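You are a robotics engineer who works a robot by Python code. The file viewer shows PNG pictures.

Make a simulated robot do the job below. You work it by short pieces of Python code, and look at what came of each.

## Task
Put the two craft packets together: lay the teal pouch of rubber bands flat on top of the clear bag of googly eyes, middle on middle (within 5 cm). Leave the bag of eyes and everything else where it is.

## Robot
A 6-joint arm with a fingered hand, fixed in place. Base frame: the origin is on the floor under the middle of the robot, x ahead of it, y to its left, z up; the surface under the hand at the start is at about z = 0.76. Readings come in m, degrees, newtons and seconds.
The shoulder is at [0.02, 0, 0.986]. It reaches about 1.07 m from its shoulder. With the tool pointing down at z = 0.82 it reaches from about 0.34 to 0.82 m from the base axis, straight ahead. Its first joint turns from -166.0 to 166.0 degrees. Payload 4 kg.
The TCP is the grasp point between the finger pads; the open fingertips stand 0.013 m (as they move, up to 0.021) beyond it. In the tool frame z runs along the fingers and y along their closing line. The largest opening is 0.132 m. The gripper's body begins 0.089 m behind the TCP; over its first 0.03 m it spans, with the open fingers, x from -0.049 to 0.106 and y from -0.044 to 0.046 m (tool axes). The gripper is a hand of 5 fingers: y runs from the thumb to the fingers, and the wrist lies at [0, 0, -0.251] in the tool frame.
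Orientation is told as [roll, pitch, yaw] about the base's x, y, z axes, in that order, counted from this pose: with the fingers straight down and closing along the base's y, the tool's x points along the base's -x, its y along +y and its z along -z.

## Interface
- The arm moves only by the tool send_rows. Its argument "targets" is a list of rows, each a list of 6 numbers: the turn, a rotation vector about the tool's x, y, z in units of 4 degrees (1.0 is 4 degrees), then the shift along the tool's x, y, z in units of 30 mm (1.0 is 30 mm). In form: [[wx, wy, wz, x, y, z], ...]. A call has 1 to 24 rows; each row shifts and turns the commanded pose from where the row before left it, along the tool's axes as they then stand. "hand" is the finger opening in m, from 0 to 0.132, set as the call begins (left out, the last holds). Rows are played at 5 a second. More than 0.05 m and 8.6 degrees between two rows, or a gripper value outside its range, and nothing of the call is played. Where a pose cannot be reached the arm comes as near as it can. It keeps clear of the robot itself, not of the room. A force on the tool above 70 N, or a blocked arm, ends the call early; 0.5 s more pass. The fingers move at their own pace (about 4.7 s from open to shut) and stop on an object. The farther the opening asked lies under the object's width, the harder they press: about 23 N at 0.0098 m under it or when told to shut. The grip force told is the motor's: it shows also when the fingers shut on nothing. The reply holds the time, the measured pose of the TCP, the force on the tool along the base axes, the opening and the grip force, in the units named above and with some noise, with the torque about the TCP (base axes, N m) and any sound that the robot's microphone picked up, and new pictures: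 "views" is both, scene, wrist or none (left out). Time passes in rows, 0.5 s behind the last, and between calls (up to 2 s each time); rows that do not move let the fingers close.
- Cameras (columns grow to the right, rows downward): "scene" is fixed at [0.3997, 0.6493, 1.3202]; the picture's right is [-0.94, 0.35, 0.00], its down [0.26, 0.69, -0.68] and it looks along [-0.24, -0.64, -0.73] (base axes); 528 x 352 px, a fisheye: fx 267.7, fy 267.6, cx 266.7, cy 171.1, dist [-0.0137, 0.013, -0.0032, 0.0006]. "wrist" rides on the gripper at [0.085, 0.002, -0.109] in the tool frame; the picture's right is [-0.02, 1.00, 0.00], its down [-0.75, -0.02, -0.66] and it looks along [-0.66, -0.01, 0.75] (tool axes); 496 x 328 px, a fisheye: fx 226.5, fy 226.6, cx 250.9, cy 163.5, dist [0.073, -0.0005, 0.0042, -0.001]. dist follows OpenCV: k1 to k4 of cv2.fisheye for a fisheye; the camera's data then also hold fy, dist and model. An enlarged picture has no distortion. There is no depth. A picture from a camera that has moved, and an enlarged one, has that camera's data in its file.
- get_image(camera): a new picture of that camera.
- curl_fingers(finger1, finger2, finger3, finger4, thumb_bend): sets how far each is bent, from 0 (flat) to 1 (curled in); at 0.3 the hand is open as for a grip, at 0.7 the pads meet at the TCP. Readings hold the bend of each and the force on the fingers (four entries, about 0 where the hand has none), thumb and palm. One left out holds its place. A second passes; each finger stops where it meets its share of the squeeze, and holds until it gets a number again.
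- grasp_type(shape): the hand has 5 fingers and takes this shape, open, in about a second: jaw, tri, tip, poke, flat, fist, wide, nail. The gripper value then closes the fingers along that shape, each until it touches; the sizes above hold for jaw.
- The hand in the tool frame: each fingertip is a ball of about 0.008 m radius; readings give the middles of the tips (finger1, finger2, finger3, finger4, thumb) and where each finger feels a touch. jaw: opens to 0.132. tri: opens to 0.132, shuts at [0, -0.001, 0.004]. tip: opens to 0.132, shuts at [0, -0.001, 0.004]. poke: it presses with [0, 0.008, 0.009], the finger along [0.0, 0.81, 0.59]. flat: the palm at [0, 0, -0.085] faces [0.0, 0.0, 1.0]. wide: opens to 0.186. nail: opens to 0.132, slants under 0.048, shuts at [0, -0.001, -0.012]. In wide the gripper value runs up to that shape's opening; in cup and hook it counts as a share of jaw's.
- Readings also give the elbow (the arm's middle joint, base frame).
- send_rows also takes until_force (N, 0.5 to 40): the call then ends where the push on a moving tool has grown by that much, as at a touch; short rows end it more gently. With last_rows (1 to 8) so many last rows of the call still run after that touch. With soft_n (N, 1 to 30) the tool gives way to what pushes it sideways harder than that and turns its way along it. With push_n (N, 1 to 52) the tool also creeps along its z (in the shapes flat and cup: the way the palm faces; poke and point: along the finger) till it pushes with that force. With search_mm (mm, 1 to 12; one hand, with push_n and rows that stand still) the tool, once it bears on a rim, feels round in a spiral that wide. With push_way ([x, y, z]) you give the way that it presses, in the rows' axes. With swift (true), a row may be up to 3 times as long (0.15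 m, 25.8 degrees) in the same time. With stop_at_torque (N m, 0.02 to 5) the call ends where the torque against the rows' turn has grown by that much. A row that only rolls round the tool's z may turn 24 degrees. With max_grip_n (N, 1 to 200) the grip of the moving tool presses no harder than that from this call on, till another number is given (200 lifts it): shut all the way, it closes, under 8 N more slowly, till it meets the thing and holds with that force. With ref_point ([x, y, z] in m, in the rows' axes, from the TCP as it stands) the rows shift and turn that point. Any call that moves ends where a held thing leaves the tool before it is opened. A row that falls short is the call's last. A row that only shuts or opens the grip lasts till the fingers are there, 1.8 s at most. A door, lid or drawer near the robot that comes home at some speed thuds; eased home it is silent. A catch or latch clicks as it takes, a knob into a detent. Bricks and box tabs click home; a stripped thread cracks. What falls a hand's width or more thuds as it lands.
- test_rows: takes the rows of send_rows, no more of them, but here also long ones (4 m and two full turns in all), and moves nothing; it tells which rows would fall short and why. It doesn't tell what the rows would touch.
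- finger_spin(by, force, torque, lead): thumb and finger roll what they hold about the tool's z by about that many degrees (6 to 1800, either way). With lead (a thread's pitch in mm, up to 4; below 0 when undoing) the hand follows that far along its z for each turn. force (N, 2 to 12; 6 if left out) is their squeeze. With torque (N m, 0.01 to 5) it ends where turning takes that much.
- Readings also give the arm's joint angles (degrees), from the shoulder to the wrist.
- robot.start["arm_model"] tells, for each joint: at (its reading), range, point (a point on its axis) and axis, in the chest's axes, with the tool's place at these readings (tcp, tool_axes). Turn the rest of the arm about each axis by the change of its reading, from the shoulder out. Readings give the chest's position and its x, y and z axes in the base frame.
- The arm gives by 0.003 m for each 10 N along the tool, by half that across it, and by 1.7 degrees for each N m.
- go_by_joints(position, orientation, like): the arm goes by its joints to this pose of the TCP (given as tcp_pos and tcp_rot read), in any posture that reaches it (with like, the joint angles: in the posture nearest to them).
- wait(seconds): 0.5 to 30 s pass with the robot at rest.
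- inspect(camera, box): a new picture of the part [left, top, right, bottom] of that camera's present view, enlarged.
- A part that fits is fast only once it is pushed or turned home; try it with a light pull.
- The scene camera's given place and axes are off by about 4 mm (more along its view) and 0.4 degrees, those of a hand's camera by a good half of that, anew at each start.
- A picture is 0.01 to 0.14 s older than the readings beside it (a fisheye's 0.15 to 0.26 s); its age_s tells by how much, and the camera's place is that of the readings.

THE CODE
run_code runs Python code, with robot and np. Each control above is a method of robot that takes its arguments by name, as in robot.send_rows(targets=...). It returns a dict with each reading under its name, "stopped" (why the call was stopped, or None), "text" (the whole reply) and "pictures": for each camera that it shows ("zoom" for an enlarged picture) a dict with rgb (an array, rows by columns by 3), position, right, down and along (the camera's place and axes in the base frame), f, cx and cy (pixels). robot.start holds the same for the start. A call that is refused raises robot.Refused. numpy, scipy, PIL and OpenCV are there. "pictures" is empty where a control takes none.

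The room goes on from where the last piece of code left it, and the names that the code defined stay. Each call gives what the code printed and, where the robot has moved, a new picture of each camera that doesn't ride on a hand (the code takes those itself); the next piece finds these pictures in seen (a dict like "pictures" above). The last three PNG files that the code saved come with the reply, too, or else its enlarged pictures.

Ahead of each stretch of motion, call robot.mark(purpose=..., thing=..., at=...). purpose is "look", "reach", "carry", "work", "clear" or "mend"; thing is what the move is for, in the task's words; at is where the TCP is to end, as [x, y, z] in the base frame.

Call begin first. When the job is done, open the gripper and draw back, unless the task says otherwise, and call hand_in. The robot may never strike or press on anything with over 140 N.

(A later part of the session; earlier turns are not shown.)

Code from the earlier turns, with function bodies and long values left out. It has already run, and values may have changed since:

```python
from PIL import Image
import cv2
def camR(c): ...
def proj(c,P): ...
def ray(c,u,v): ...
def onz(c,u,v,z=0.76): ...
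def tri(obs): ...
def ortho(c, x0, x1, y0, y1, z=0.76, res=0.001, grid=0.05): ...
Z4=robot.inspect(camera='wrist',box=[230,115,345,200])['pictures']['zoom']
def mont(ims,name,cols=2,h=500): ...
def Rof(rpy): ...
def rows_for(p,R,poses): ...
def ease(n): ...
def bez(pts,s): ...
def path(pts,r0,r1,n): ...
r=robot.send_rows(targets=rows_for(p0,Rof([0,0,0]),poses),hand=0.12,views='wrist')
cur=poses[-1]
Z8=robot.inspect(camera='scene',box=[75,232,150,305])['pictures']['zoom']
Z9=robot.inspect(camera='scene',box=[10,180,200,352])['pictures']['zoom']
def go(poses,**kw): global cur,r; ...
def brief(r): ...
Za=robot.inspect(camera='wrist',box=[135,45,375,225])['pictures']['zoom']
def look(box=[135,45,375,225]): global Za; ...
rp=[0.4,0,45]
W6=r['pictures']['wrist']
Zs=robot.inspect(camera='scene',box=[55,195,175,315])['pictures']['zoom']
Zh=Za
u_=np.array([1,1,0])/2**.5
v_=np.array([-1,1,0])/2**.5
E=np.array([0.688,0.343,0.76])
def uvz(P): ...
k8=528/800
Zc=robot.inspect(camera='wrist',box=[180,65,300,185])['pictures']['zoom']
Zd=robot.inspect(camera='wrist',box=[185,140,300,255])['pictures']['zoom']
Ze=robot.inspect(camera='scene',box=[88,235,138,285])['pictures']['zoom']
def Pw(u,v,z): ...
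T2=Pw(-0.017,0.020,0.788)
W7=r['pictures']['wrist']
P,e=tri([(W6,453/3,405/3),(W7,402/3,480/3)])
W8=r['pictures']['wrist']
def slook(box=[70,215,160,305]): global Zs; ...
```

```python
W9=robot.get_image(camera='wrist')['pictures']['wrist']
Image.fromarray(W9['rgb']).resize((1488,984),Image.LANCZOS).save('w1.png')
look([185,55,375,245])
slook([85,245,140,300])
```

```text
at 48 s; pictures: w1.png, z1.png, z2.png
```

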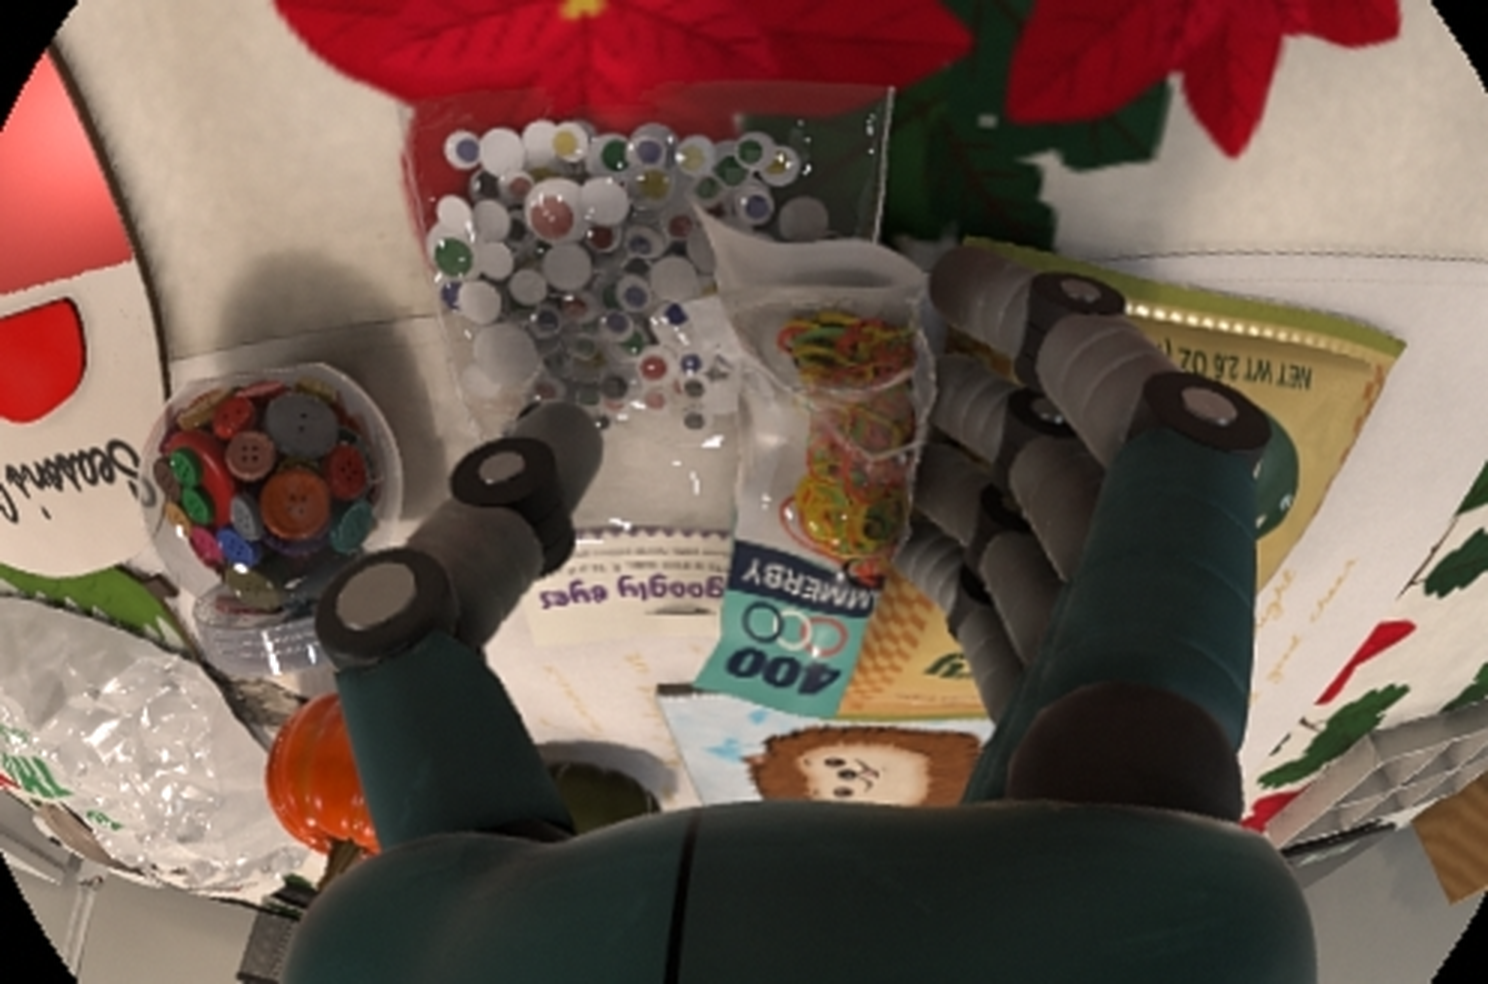

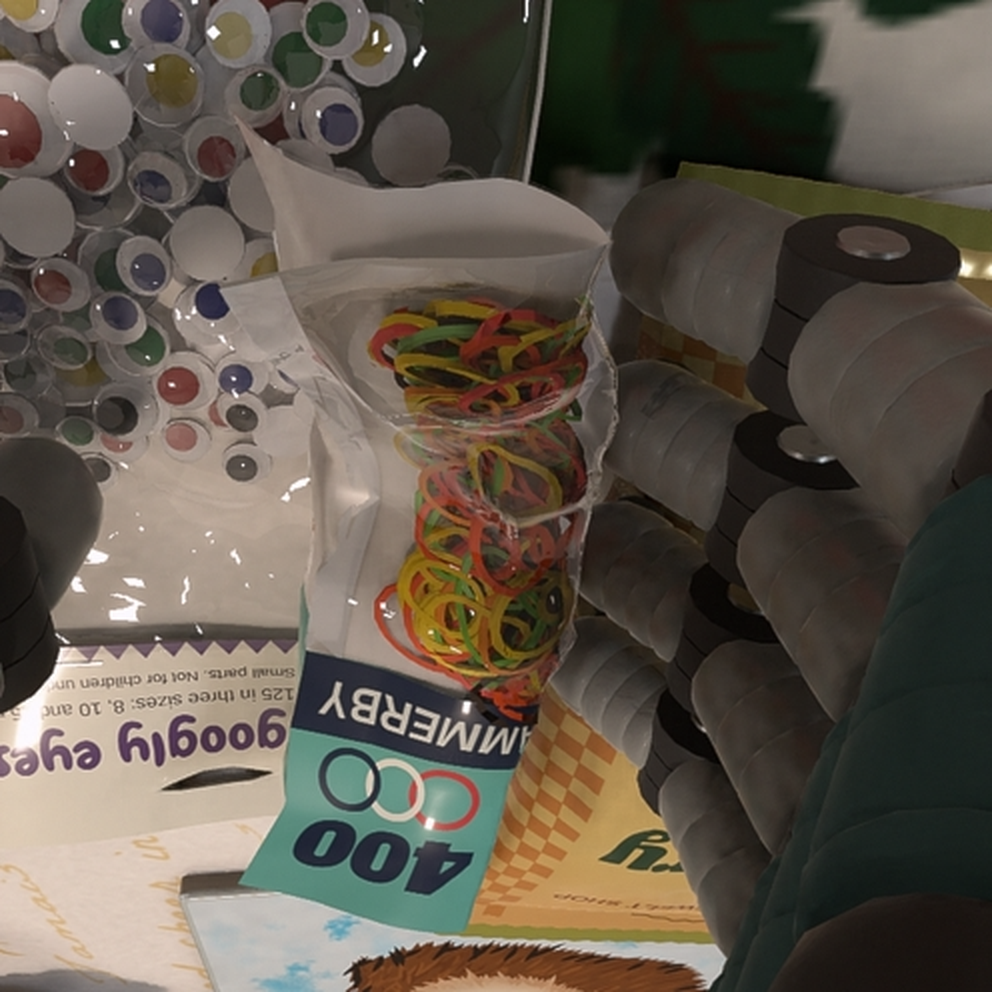

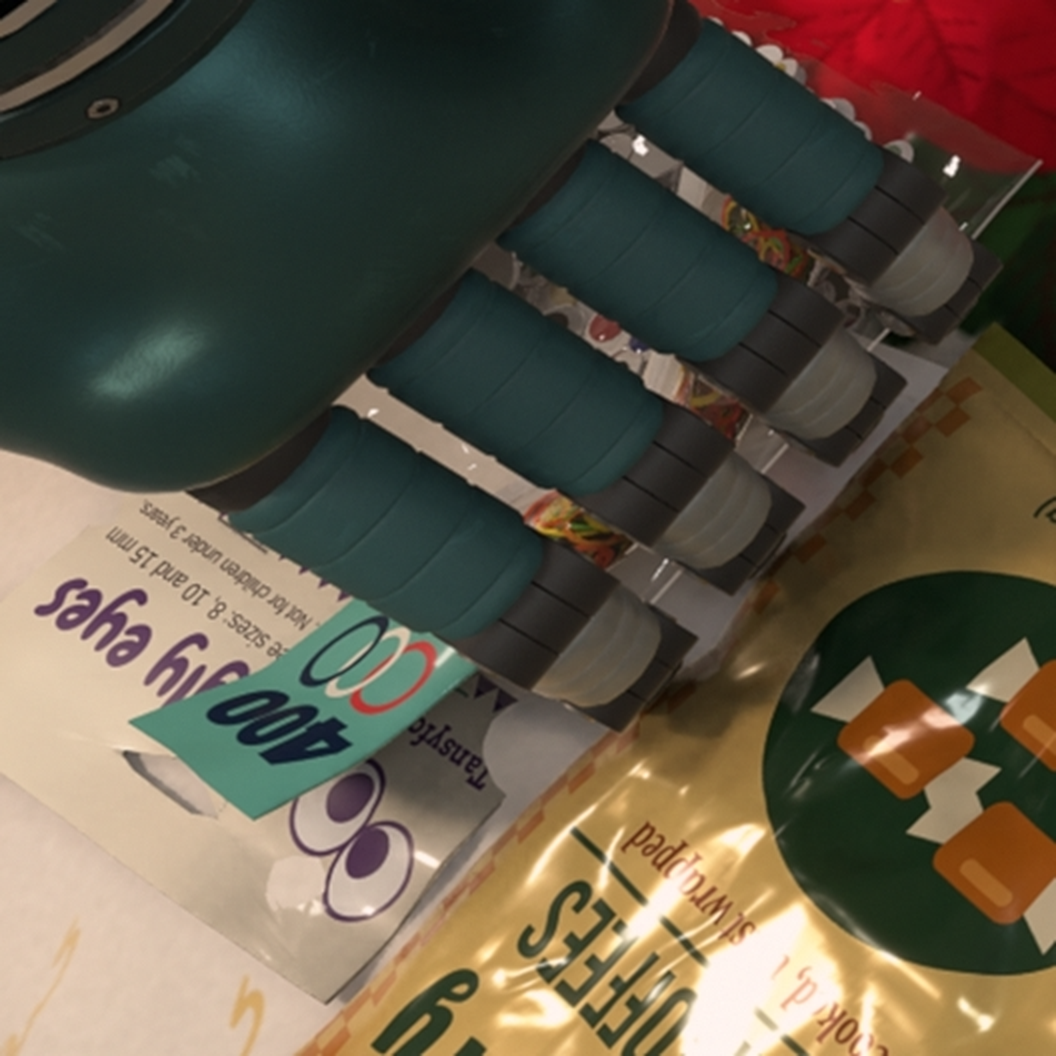

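```python
Zw9=Za; Zs9=Zs
Zf=robot.inspect(camera='wrist',box=[130,0,440,60])['pictures']['zoom']
def gray(im): return cv2.cvtColor(np.array(im),cv2.COLOR_RGB2GRAY).astype(np.float32)
def shift(ca,cb,x0,x1,y0,y1,m=0.02,res=0.0005):
    A=gray(ortho(ca,x0,x1,y0,y1,res=res,grid=0)); B=gray(ortho(cb,x0-m,x1+m,y0-m,y1+m,res=res,grid=0))
    M=cv2.matchTemplate(B,A,cv2.TM_CCOEFF_NORMED); _,mx,_,l=cv2.minMaxLoc(M)
    return round(-(l[0]*res-m),4), round(l[1]*res-m,4), round(mx,2)
print(shift(W6,Z9,0.53,0.59,0.32,0.37),shift(Zf,Z9,0.59,0.65,0.22,0.27),shift(Zf,Z9,0.53,0.59,0.32,0.37),shift(Z4,Z9,0.59,0.65,0.24,0.27))
def fix(c):
    c=dict(c); c['position']=np.array(c['position'])+[-0.005,0.011,0]; return c
for n,(a,b) in {'hdr corner':((243,884),(131,720)),'ridge':((467,933),(253,820)),'blue ring':((349,779),(347,648)),'red ring':((444,800),(394,677)),'slot':((163,788),(125,752)),'eyes s':((8,762),(48,604))}.items():
    P,e=tri([(Zw9,a[0]/2,a[1]/2),(fix(Zs9),b[0]/2,b[1]/2)]); print(n,uvz(P),e)
for n,a in {'low corner':(236,117),'up corner':(220,287),'fold':(608,240),'fold2':(520,182),'low hdr edge':(302,600)}.items():
    print(n,[uvz(onz(Zw9,a[0]/2,a[1]/2,z)) for z in (0.765,0.775,0.79,0.805)])
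print(uvz(Zw9['position']))
```

```text
(-0.004, 0.0095, 0.9) (-0.018, -0.0175, 0.14) (-0.005, 0.0105, 0.97) (-0.003, 0.012, 0.85)
hdr corner [0.062  0.0038 0.0349] [0.0004, 0.0004]
ridge [0.0631 0.043  0.0442] [0.0007, 0.0007]
blue ring [0.0395 0.0228 0.0294] [0.0003, 0.0003]
red ring [0.0391 0.0382 0.0344] [0.0002, 0.0002]
slot [ 0.0682 -0.0141  0.0086] [0.0007, 0.0007]
eyes s [ 0.0568 -0.0438  0.0123] [0.0014, 0.0014]
low corner [array([-0.0595,  0.0098,  0.005 ]), array([-0.0626,  0.0106,  0.015 ]), array([-0.0673,  0.0119,  0.03  ]), array([-0.072 ,  0.0132,  0.045 ])]
up corner [array([-0.0373,  0.0059,  0.005 ]), array([-0.0421,  0.007 ,  0.015 ]), array([-0.0493,  0.0087,  0.03  ]), array([-0.0565,  0.0105,  0.045 ])]
fold [array([-0.0429,  0.058 ,  0.005 ]), array([-0.0473,  0.0552,  0.015 ]), array([-0.0539,  0.051 ,  0.03  ]), array([-0.0604,  0.0468,  0.045 ])]
fold2 [array([-0.0509,  0.0454,  0.005 ]), array([-0.0546,  0.0436,  0.015 ]), array([-0.0603,  0.0408,  0.03  ]), array([-0.066 ,  0.0381,  0.045 ])]
low hdr edge [array([0.0212, 0.015 , 0.005 ]), array([0.012 , 0.0155, 0.015 ]), array([-0.0019,  0.0162,  0.03  ]), array([-0.0157,  0.0169,  0.045 ])]
[-0.1007  0.0211  0.1369]
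at 50 s; pictures: 058_zoom.png
```

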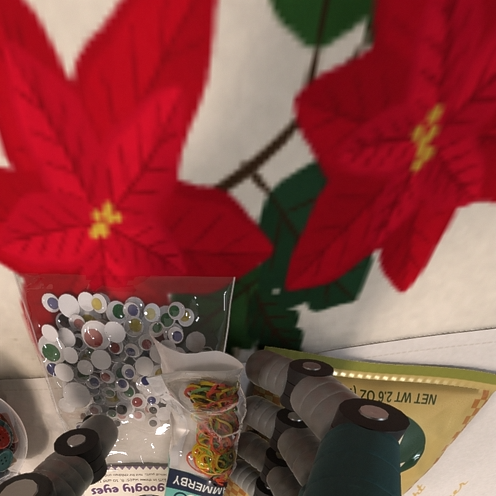

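```python
look([185,55,375,245]); Zw10=Za
slook([85,245,140,300]); Zs10=Zs
Zg=robot.inspect(camera='wrist',box=[220,60,320,160])['pictures']['zoom']
Zi=robot.inspect(camera='wrist',box=[205,140,310,245])['pictures']['zoom']
mont([Zg,Zi],'m.png',h=900)
```

```text
at 54 s; pictures: z1.png, z2.png, m.png
```

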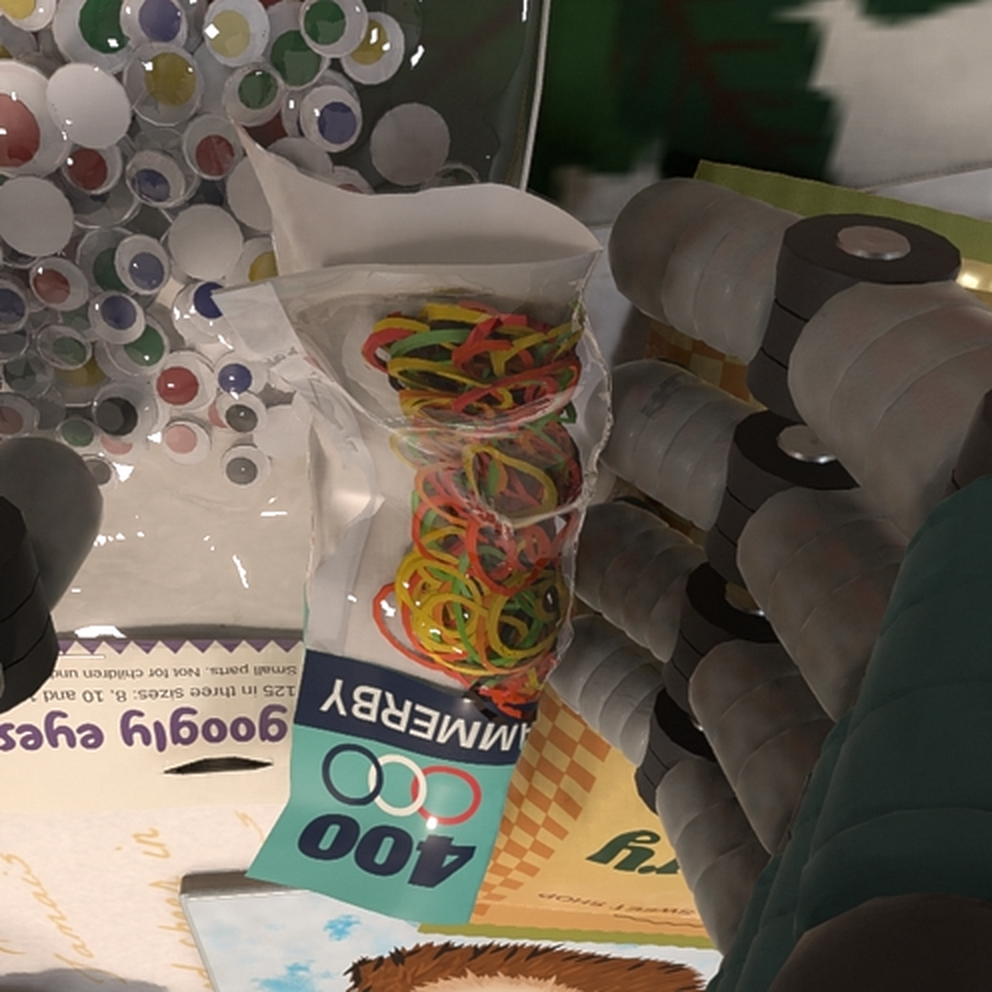

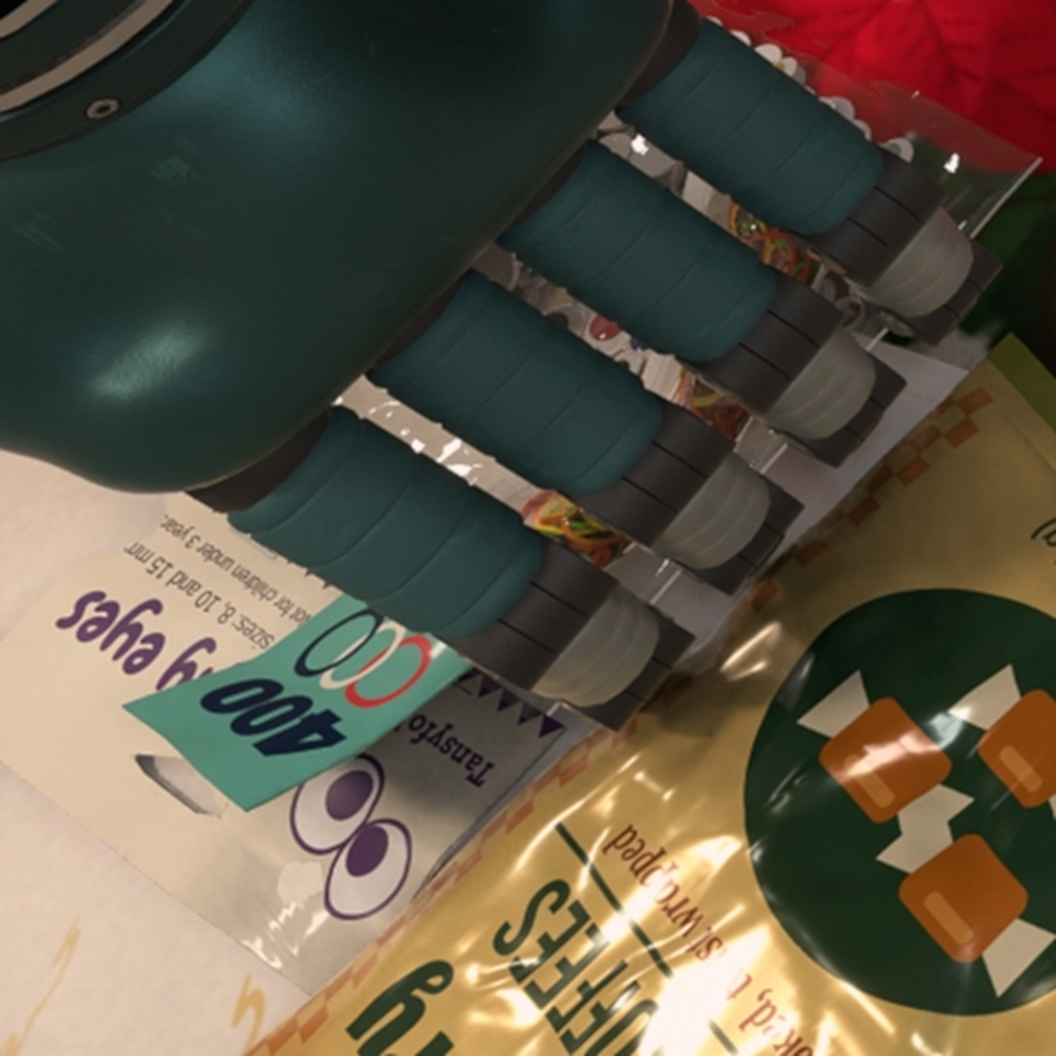

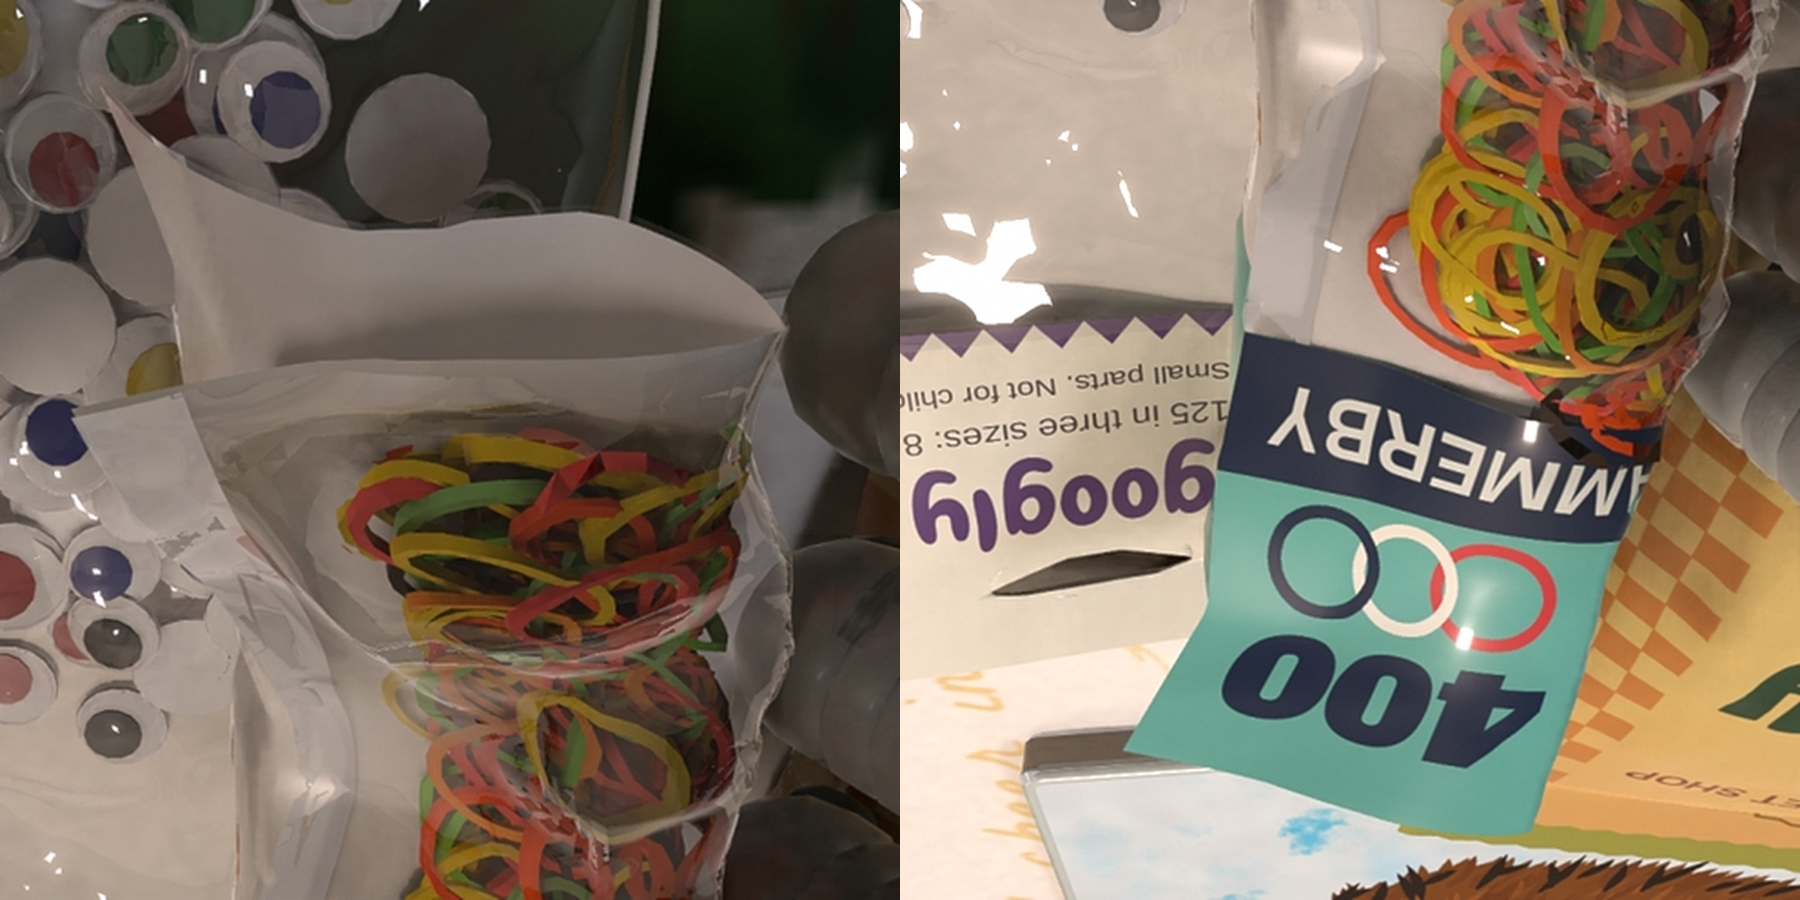

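```python
def tool_pt(c,r,u,v,x):
    R=Rof(r['tcp_rot']); o=R.T@(np.array(c['position'])-np.array(r['tcp_pos'])); d=R.T@ray(c,u,v)
    return (o+d*(x-o[0])/d[0]).round(4)
print('thumb joints',tool_pt(W9,r,503/3,467/3,0.011),tool_pt(W9,r,376/3,593/3,0.012))
print('index joints',tool_pt(W9,r,1078/3,290/3,0.045),tool_pt(W9,r,1210/3,403/3,0.046))
T3=np.array(cur[0])-0.009*v_+[0,0,-0.001]
robot.mark(purpose='mend',thing='teal pouch of rubber bands',at=[float(x) for x in T3])
go(path([cur[0],T3],rp,rp,5),hand=0.046,views='wrist'); brief(r)
def both():
    global Wn
    Wn=robot.get_image(camera='wrist')['pictures']['wrist']
    Image.fromarray(Wn['rgb']).resize((1488,984),Image.LANCZOS).save('w1.png')
    look([155,50,355,250]); slook([78,238,143,303])
both()
```

```text
thumb joints [ 0.011  -0.0457 -0.0175] [ 0.012  -0.0582 -0.0487]
index joints [ 0.045   0.05   -0.0191] [ 0.046   0.0544 -0.0509]
stopped None
tcp_pos [0.6688, 0.3408, 0.7862]
tcp_rot [0.3, -0.1, 45.3]
wrist_force [-1.4, -0.6, 0.0]
ft_torque [0.01, -0.02, -0.01]
opening 0.0456
gripper_force 0.3
finger forces [0.0, 0.0, 0.0, 0.0, 0.0, 0.1]
fingertips [[0.0345, 0.031, 0.0052], [0.0127, 0.0312, 0.0053], [-0.0115, 0.0314, 0.0051], [-0.0351, 0.03, 0.0059], [0.0001, -0.0328, 0.003]]
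at 59 s; pictures: scene, w1.png, z1.png, z2.png
```

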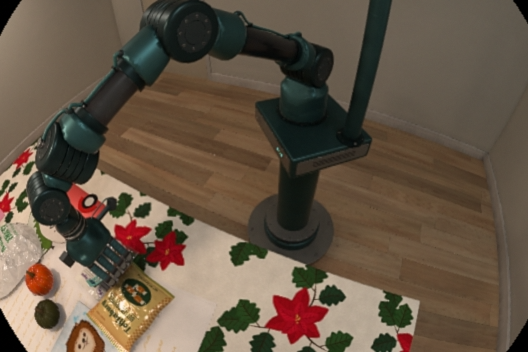

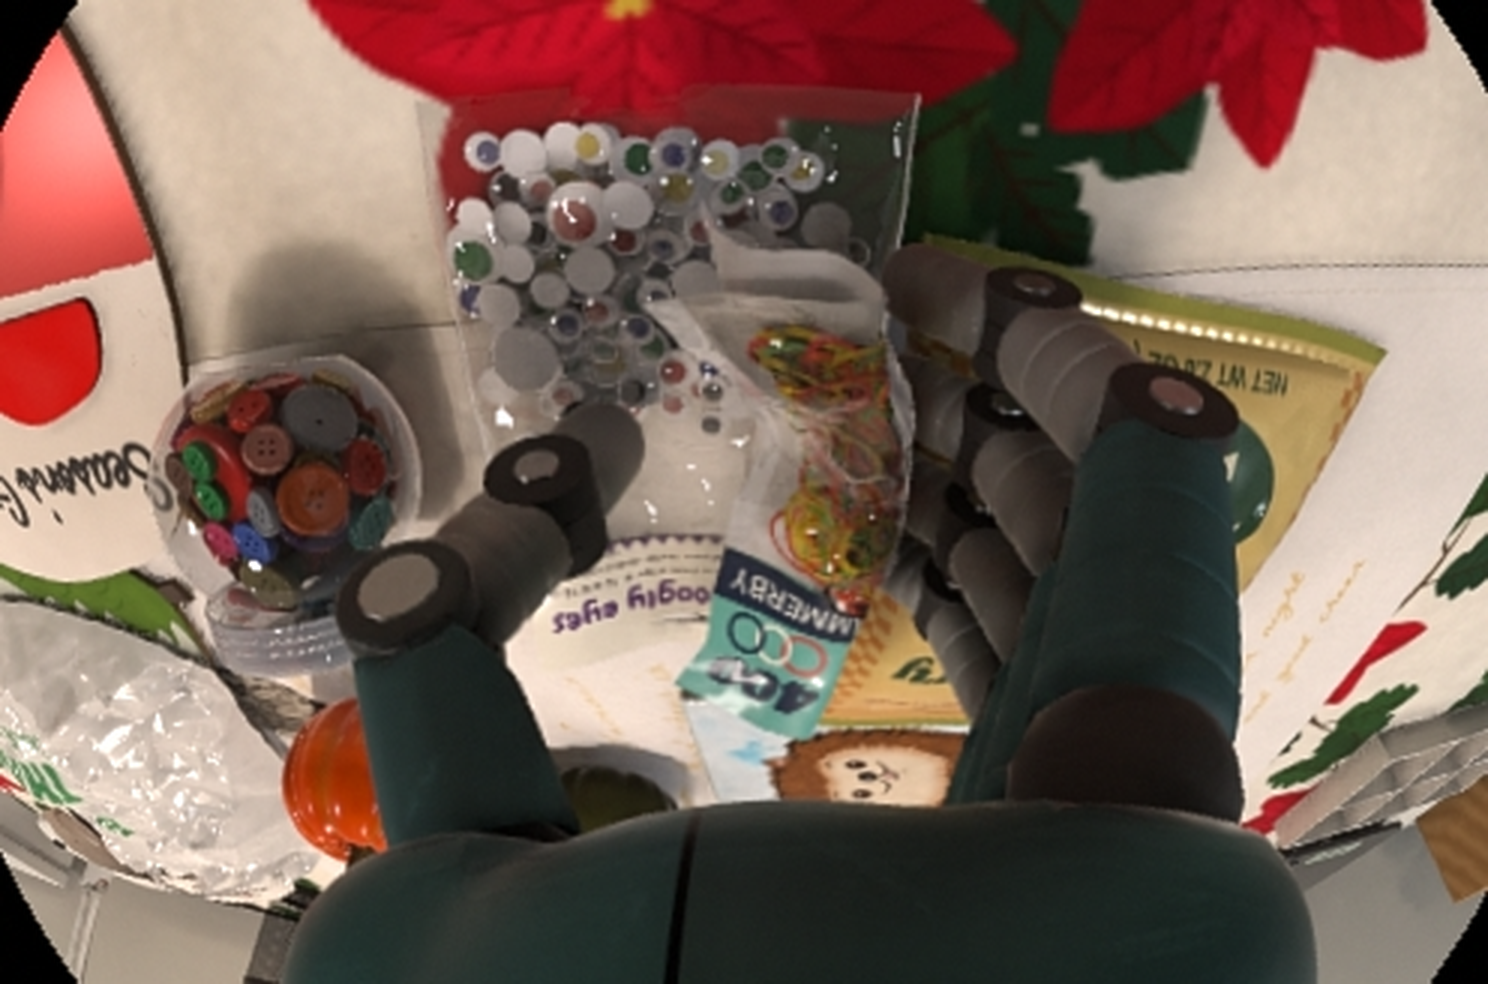

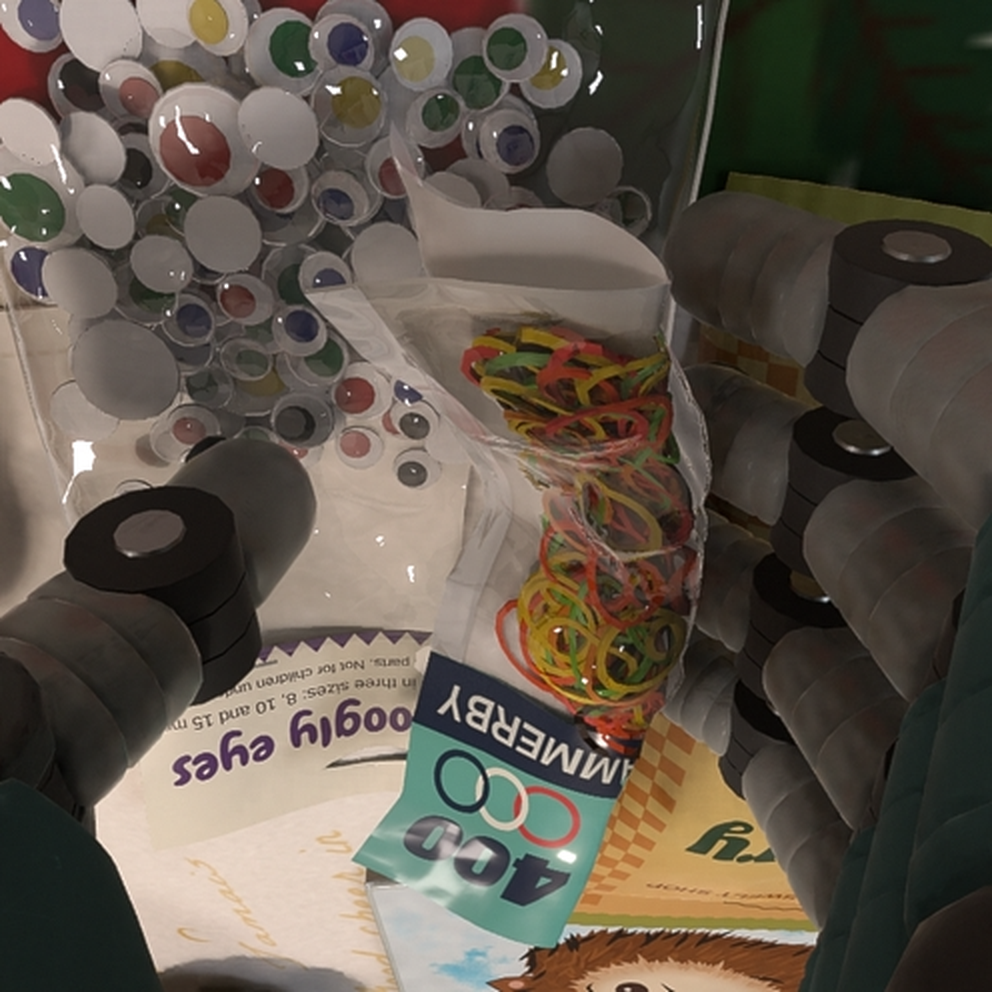

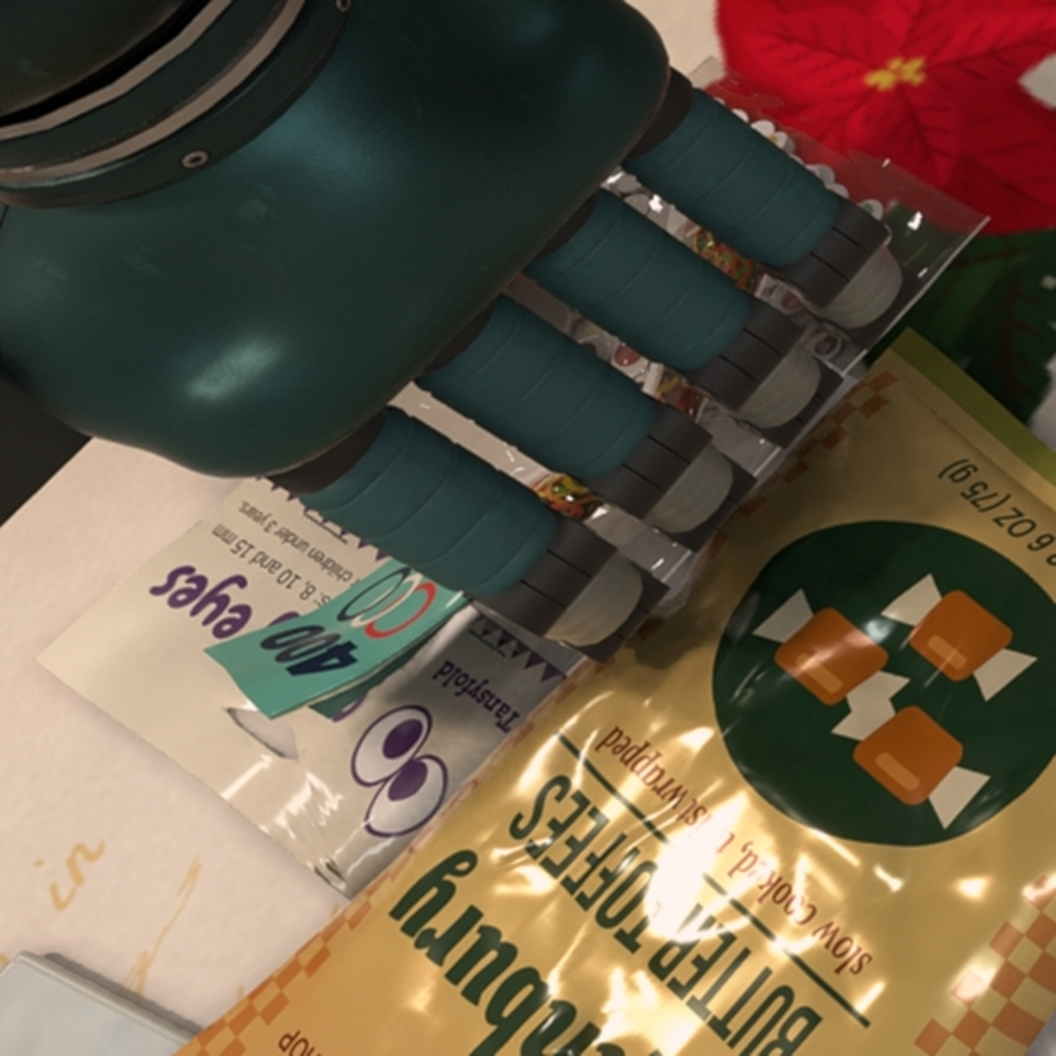

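```python
Zw11=Za; Zs11=Zs
Zt=robot.inspect(camera='scene',box=[10,180,200,352])['pictures']['zoom']
a=ortho(fix(Z9),0.48,0.86,0.2,0.58,res=0.0005); b=ortho(fix(Zt),0.48,0.86,0.2,0.58,res=0.0005)
mont([a,b],'m.png',h=760)
for n,(a,b) in {'hdr corner':((352,858),(205,651)),'ridge':((555,947),(272,718)),'blue ring':((461,781),(360,594)),'red ring':((546,819),(400,611)),'eyes s':((183,772),(158,590))}.items():
    P,e=tri([(Zw11,a[0]/2,a[1]/2),(fix(Zs11),b[0]/2,b[1]/2)]); print(n,uvz(P),e)
look([155,50,355,250])
```

```text
hdr corner [ 0.0604 -0.0122  0.032 ] [0.0001, 0.0001]
ridge [0.0619 0.0248 0.049 ] [0.0006, 0.0006]
blue ring [0.0394 0.0078 0.0316] [0.001, 0.001]
red ring [0.0385 0.0228 0.0391] [0.0002, 0.0002]
eyes s [ 0.0579 -0.0473  0.0141] [0.0004, 0.0004]
at 62 s; pictures: m.png, z1.png
```

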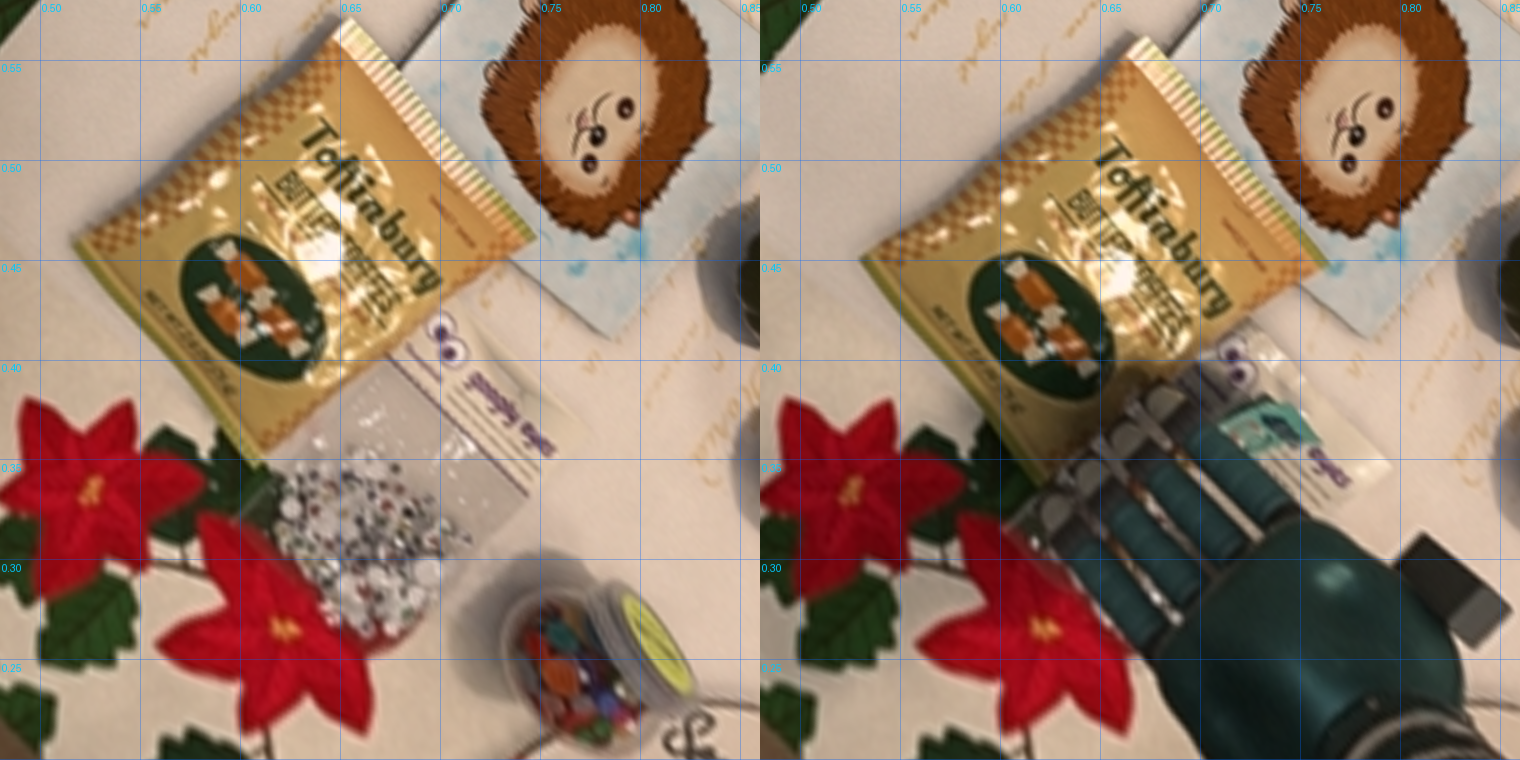

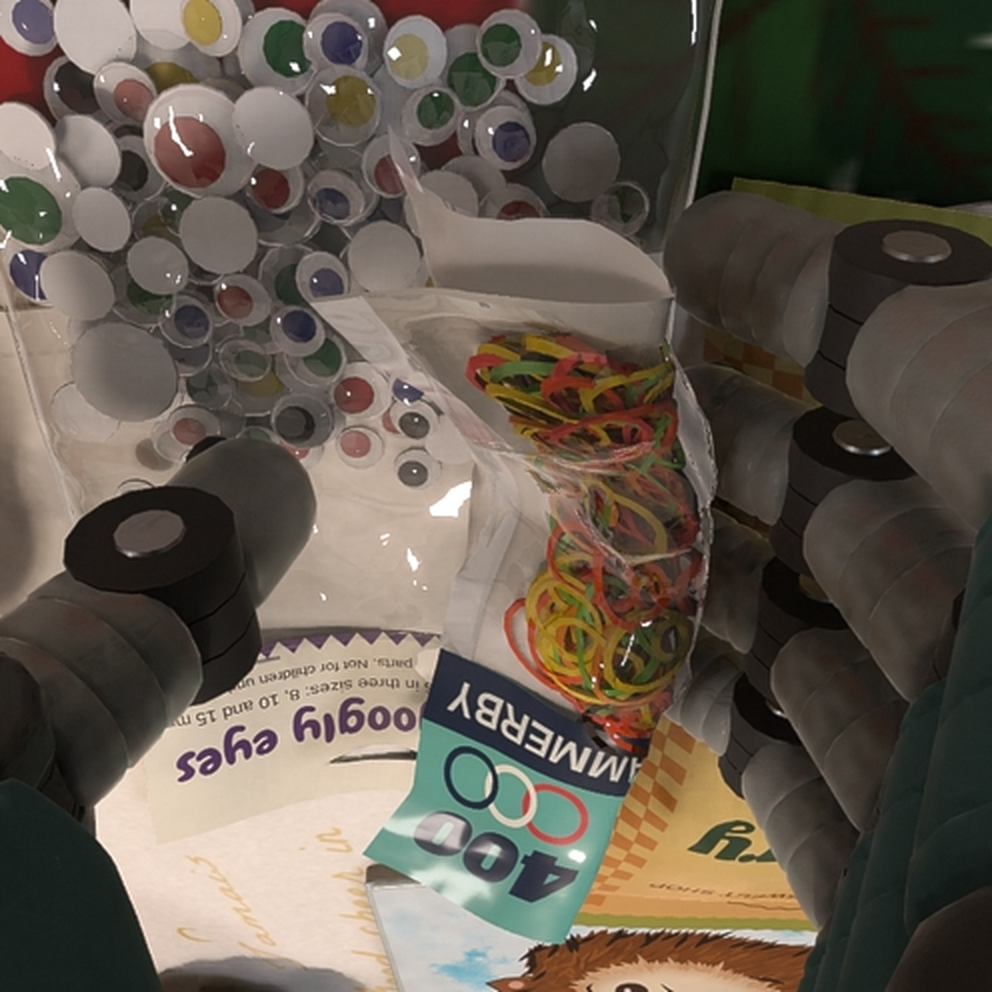

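```python
T4=np.array(cur[0])+0.024*v_
robot.mark(purpose='mend',thing='teal pouch of rubber bands',at=[float(x) for x in T4])
p=np.array(cur[0])
go([(p+(T4-p)*min(1,i/7),Rof(rp)) for i in range(1,10)],hand=0.004,max_grip_n=10); brief(r)
look([155,50,355,250]); Zq=Za
T5=T4+[0,0,0.035]
robot.mark(purpose='mend',thing='teal pouch of rubber bands',at=[float(x) for x in T5])
go(path([T4,T5],rp,rp,6)); brief(r)
both(); mont([Zq,Za],'z1.png',h=750)
```

```text
stopped None
tcp_pos [0.652, 0.3563, 0.7868]
tcp_rot [0.3, 0.0, 45.3]
wrist_force [0.2, -0.8, 0.6]
ft_torque [-0.02, 0.03, 0.04]
opening 0.0052
gripper_force 5.1
finger forces [0.1, 0.0, 0.0, 0.0, 0.1, 0.0]
fingertips [[0.0351, 0.0091, 0.0039], [0.0125, 0.0082, 0.0045], [-0.0113, 0.0093, 0.0052], [-0.0343, 0.0075, 0.0042], [-0.0006, -0.0097, 0.002]]
stopped None
tcp_pos [0.6522, 0.358, 0.8214]
tcp_rot [0.3, 0.0, 45.3]
wrist_force [0.3, -0.6, -2.1]
ft_torque [-0.03, 0.02, 0.03]
opening 0.0019
gripper_force 0.8
finger forces [0.0, 0.1, 0.1, 0.1, 0.0, 0.1]
fingertips [[0.0359, 0.0092, 0.0054], [0.0125, 0.0082, 0.0045], [-0.0121, 0.0098, 0.0052], [-0.0348, 0.008, 0.0051], [0.0002, -0.0128, 0.003]]
at 69 s; pictures: scene, w1.png, z2.png, z1.png
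```

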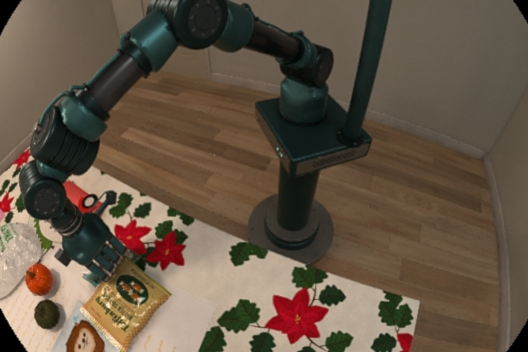

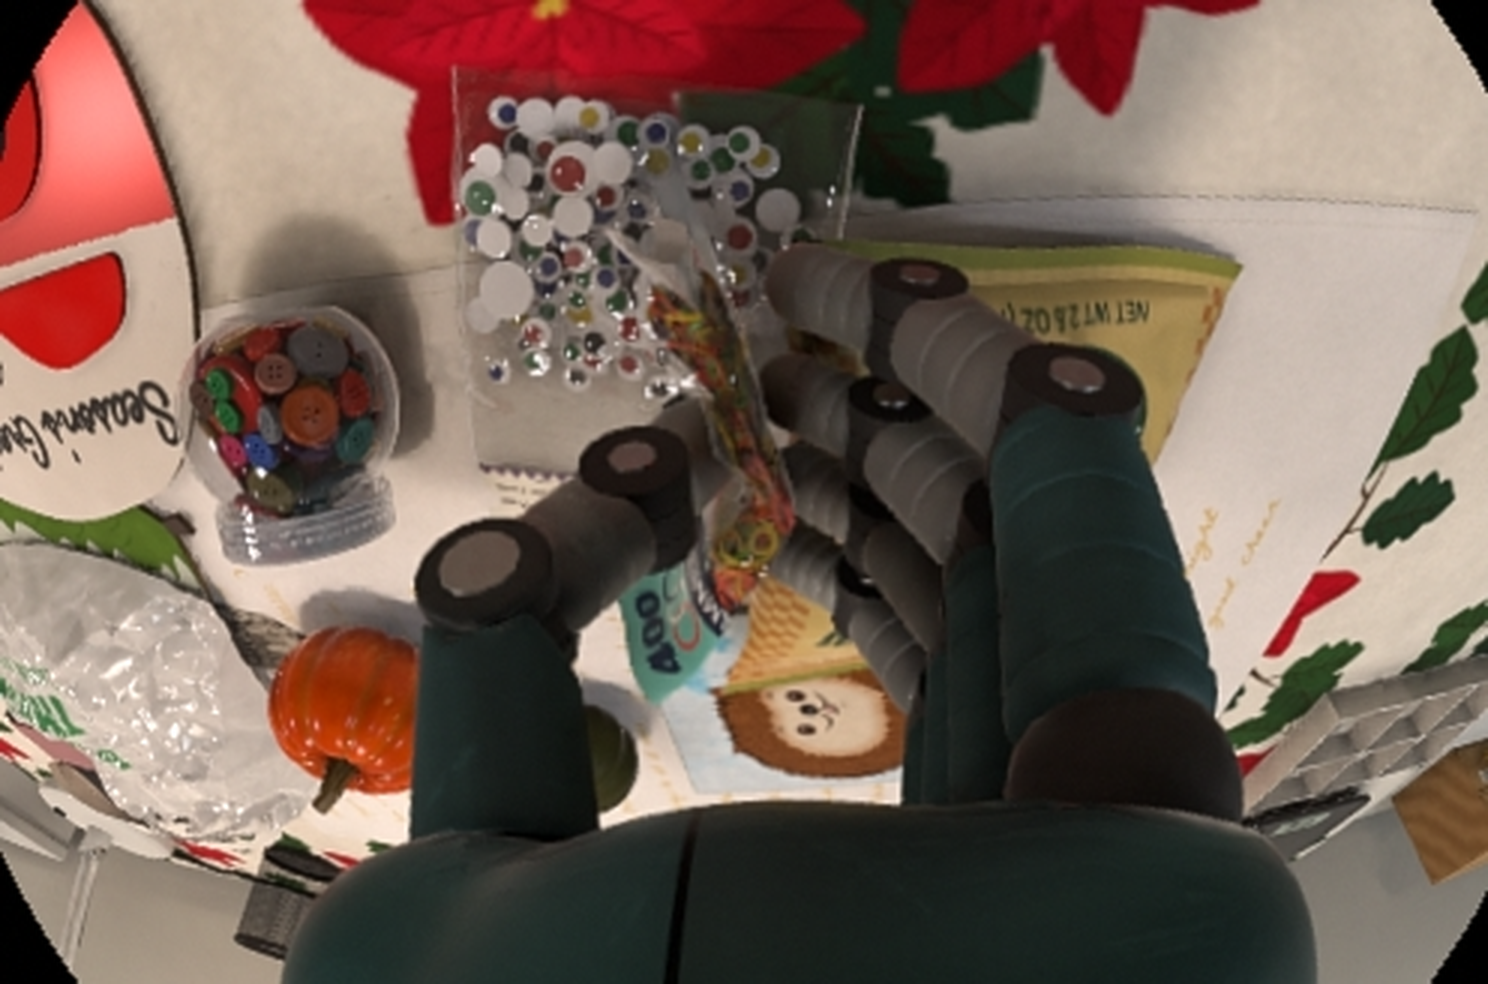

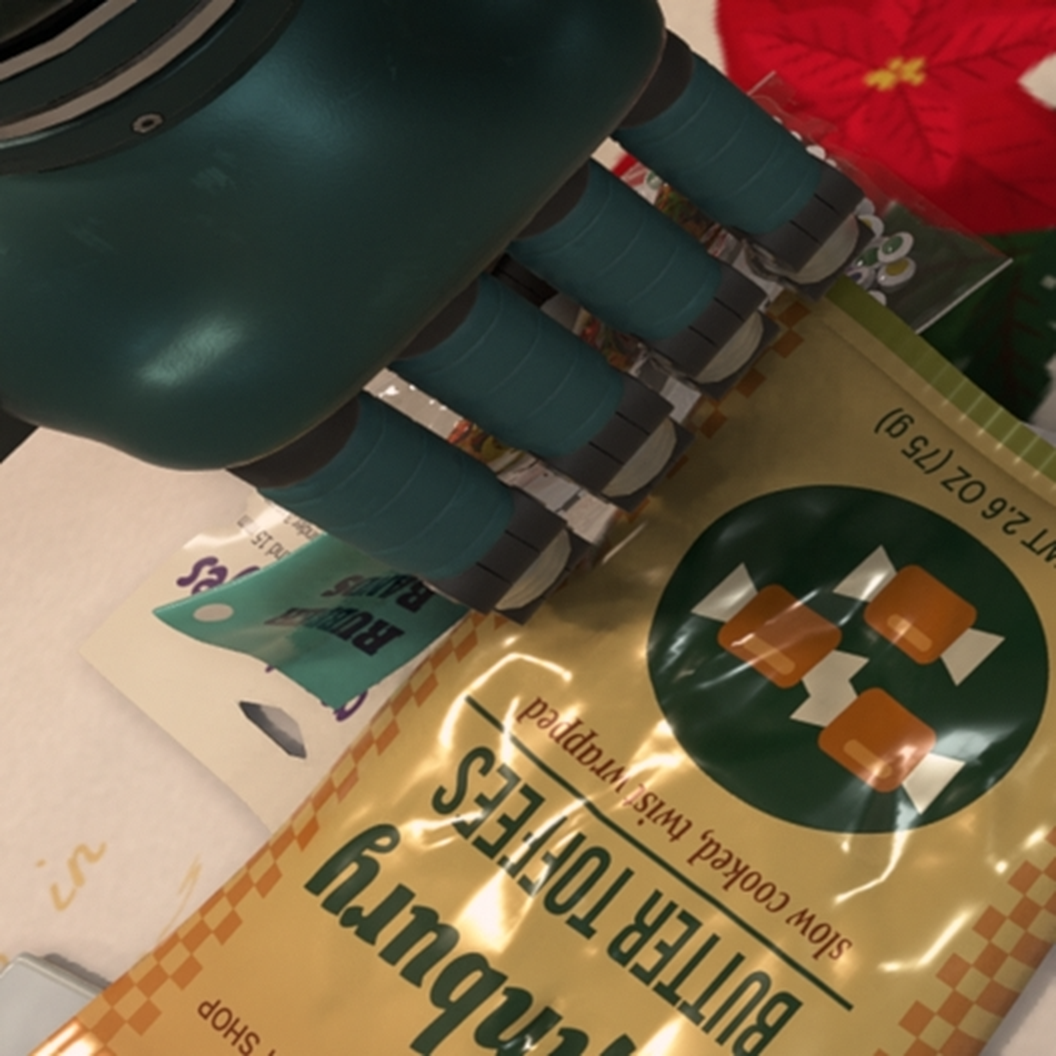

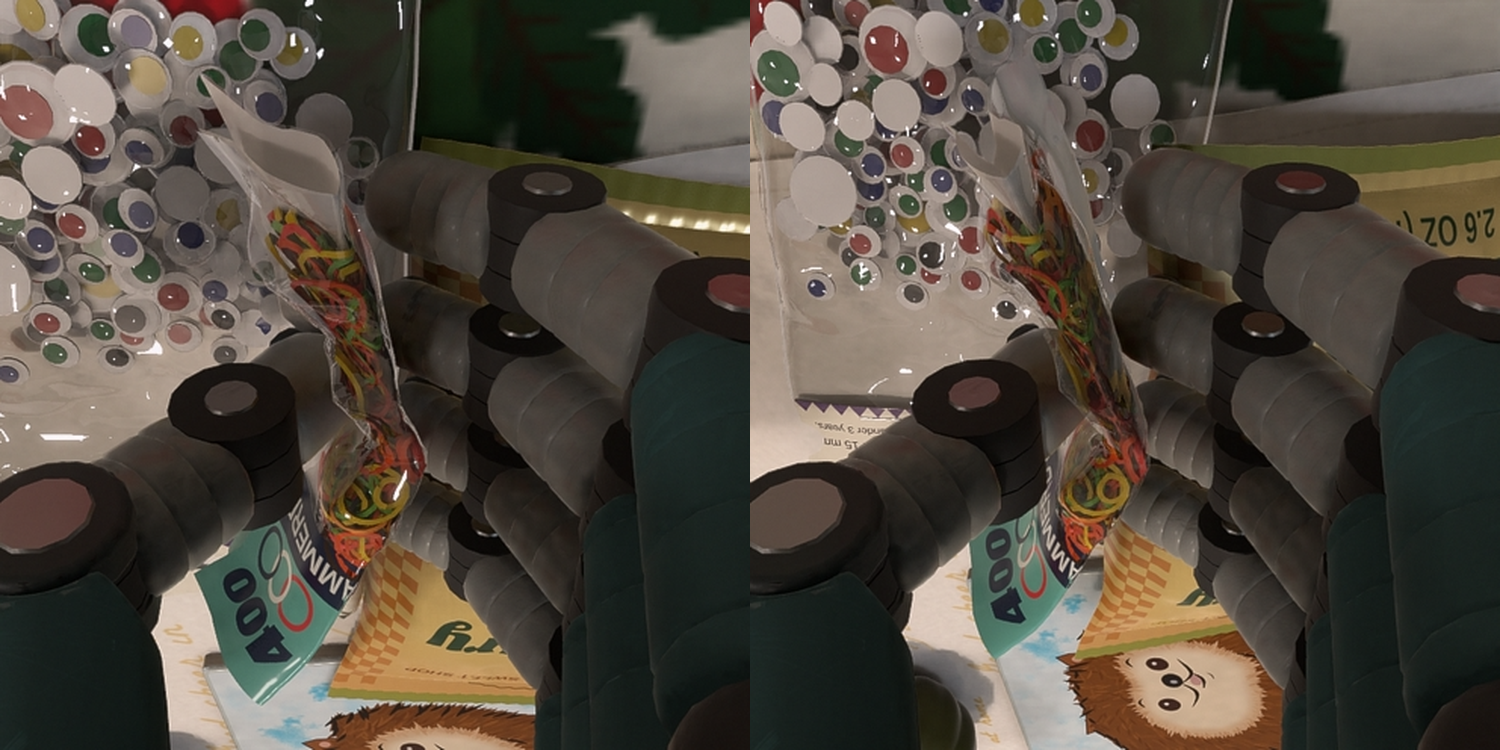

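```python
Zw12=Za; Zs12=Zs; W12=Wn
A=robot.inspect(camera='wrist',box=[235,140,320,235])['pictures']['zoom']
B=robot.inspect(camera='wrist',box=[240,65,330,160])['pictures']['zoom']
mont([A,B],'m.png',h=900)
slook([95,255,135,295])
Zt=robot.inspect(camera='scene',box=[60,235,185,352])['pictures']['zoom']
Image.fromarray(Zt['rgb']).resize((1056,1056),Image.LANCZOS).save('z3.png')
```

```text
at 74 s; pictures: m.png, z2.png, z3.png
```

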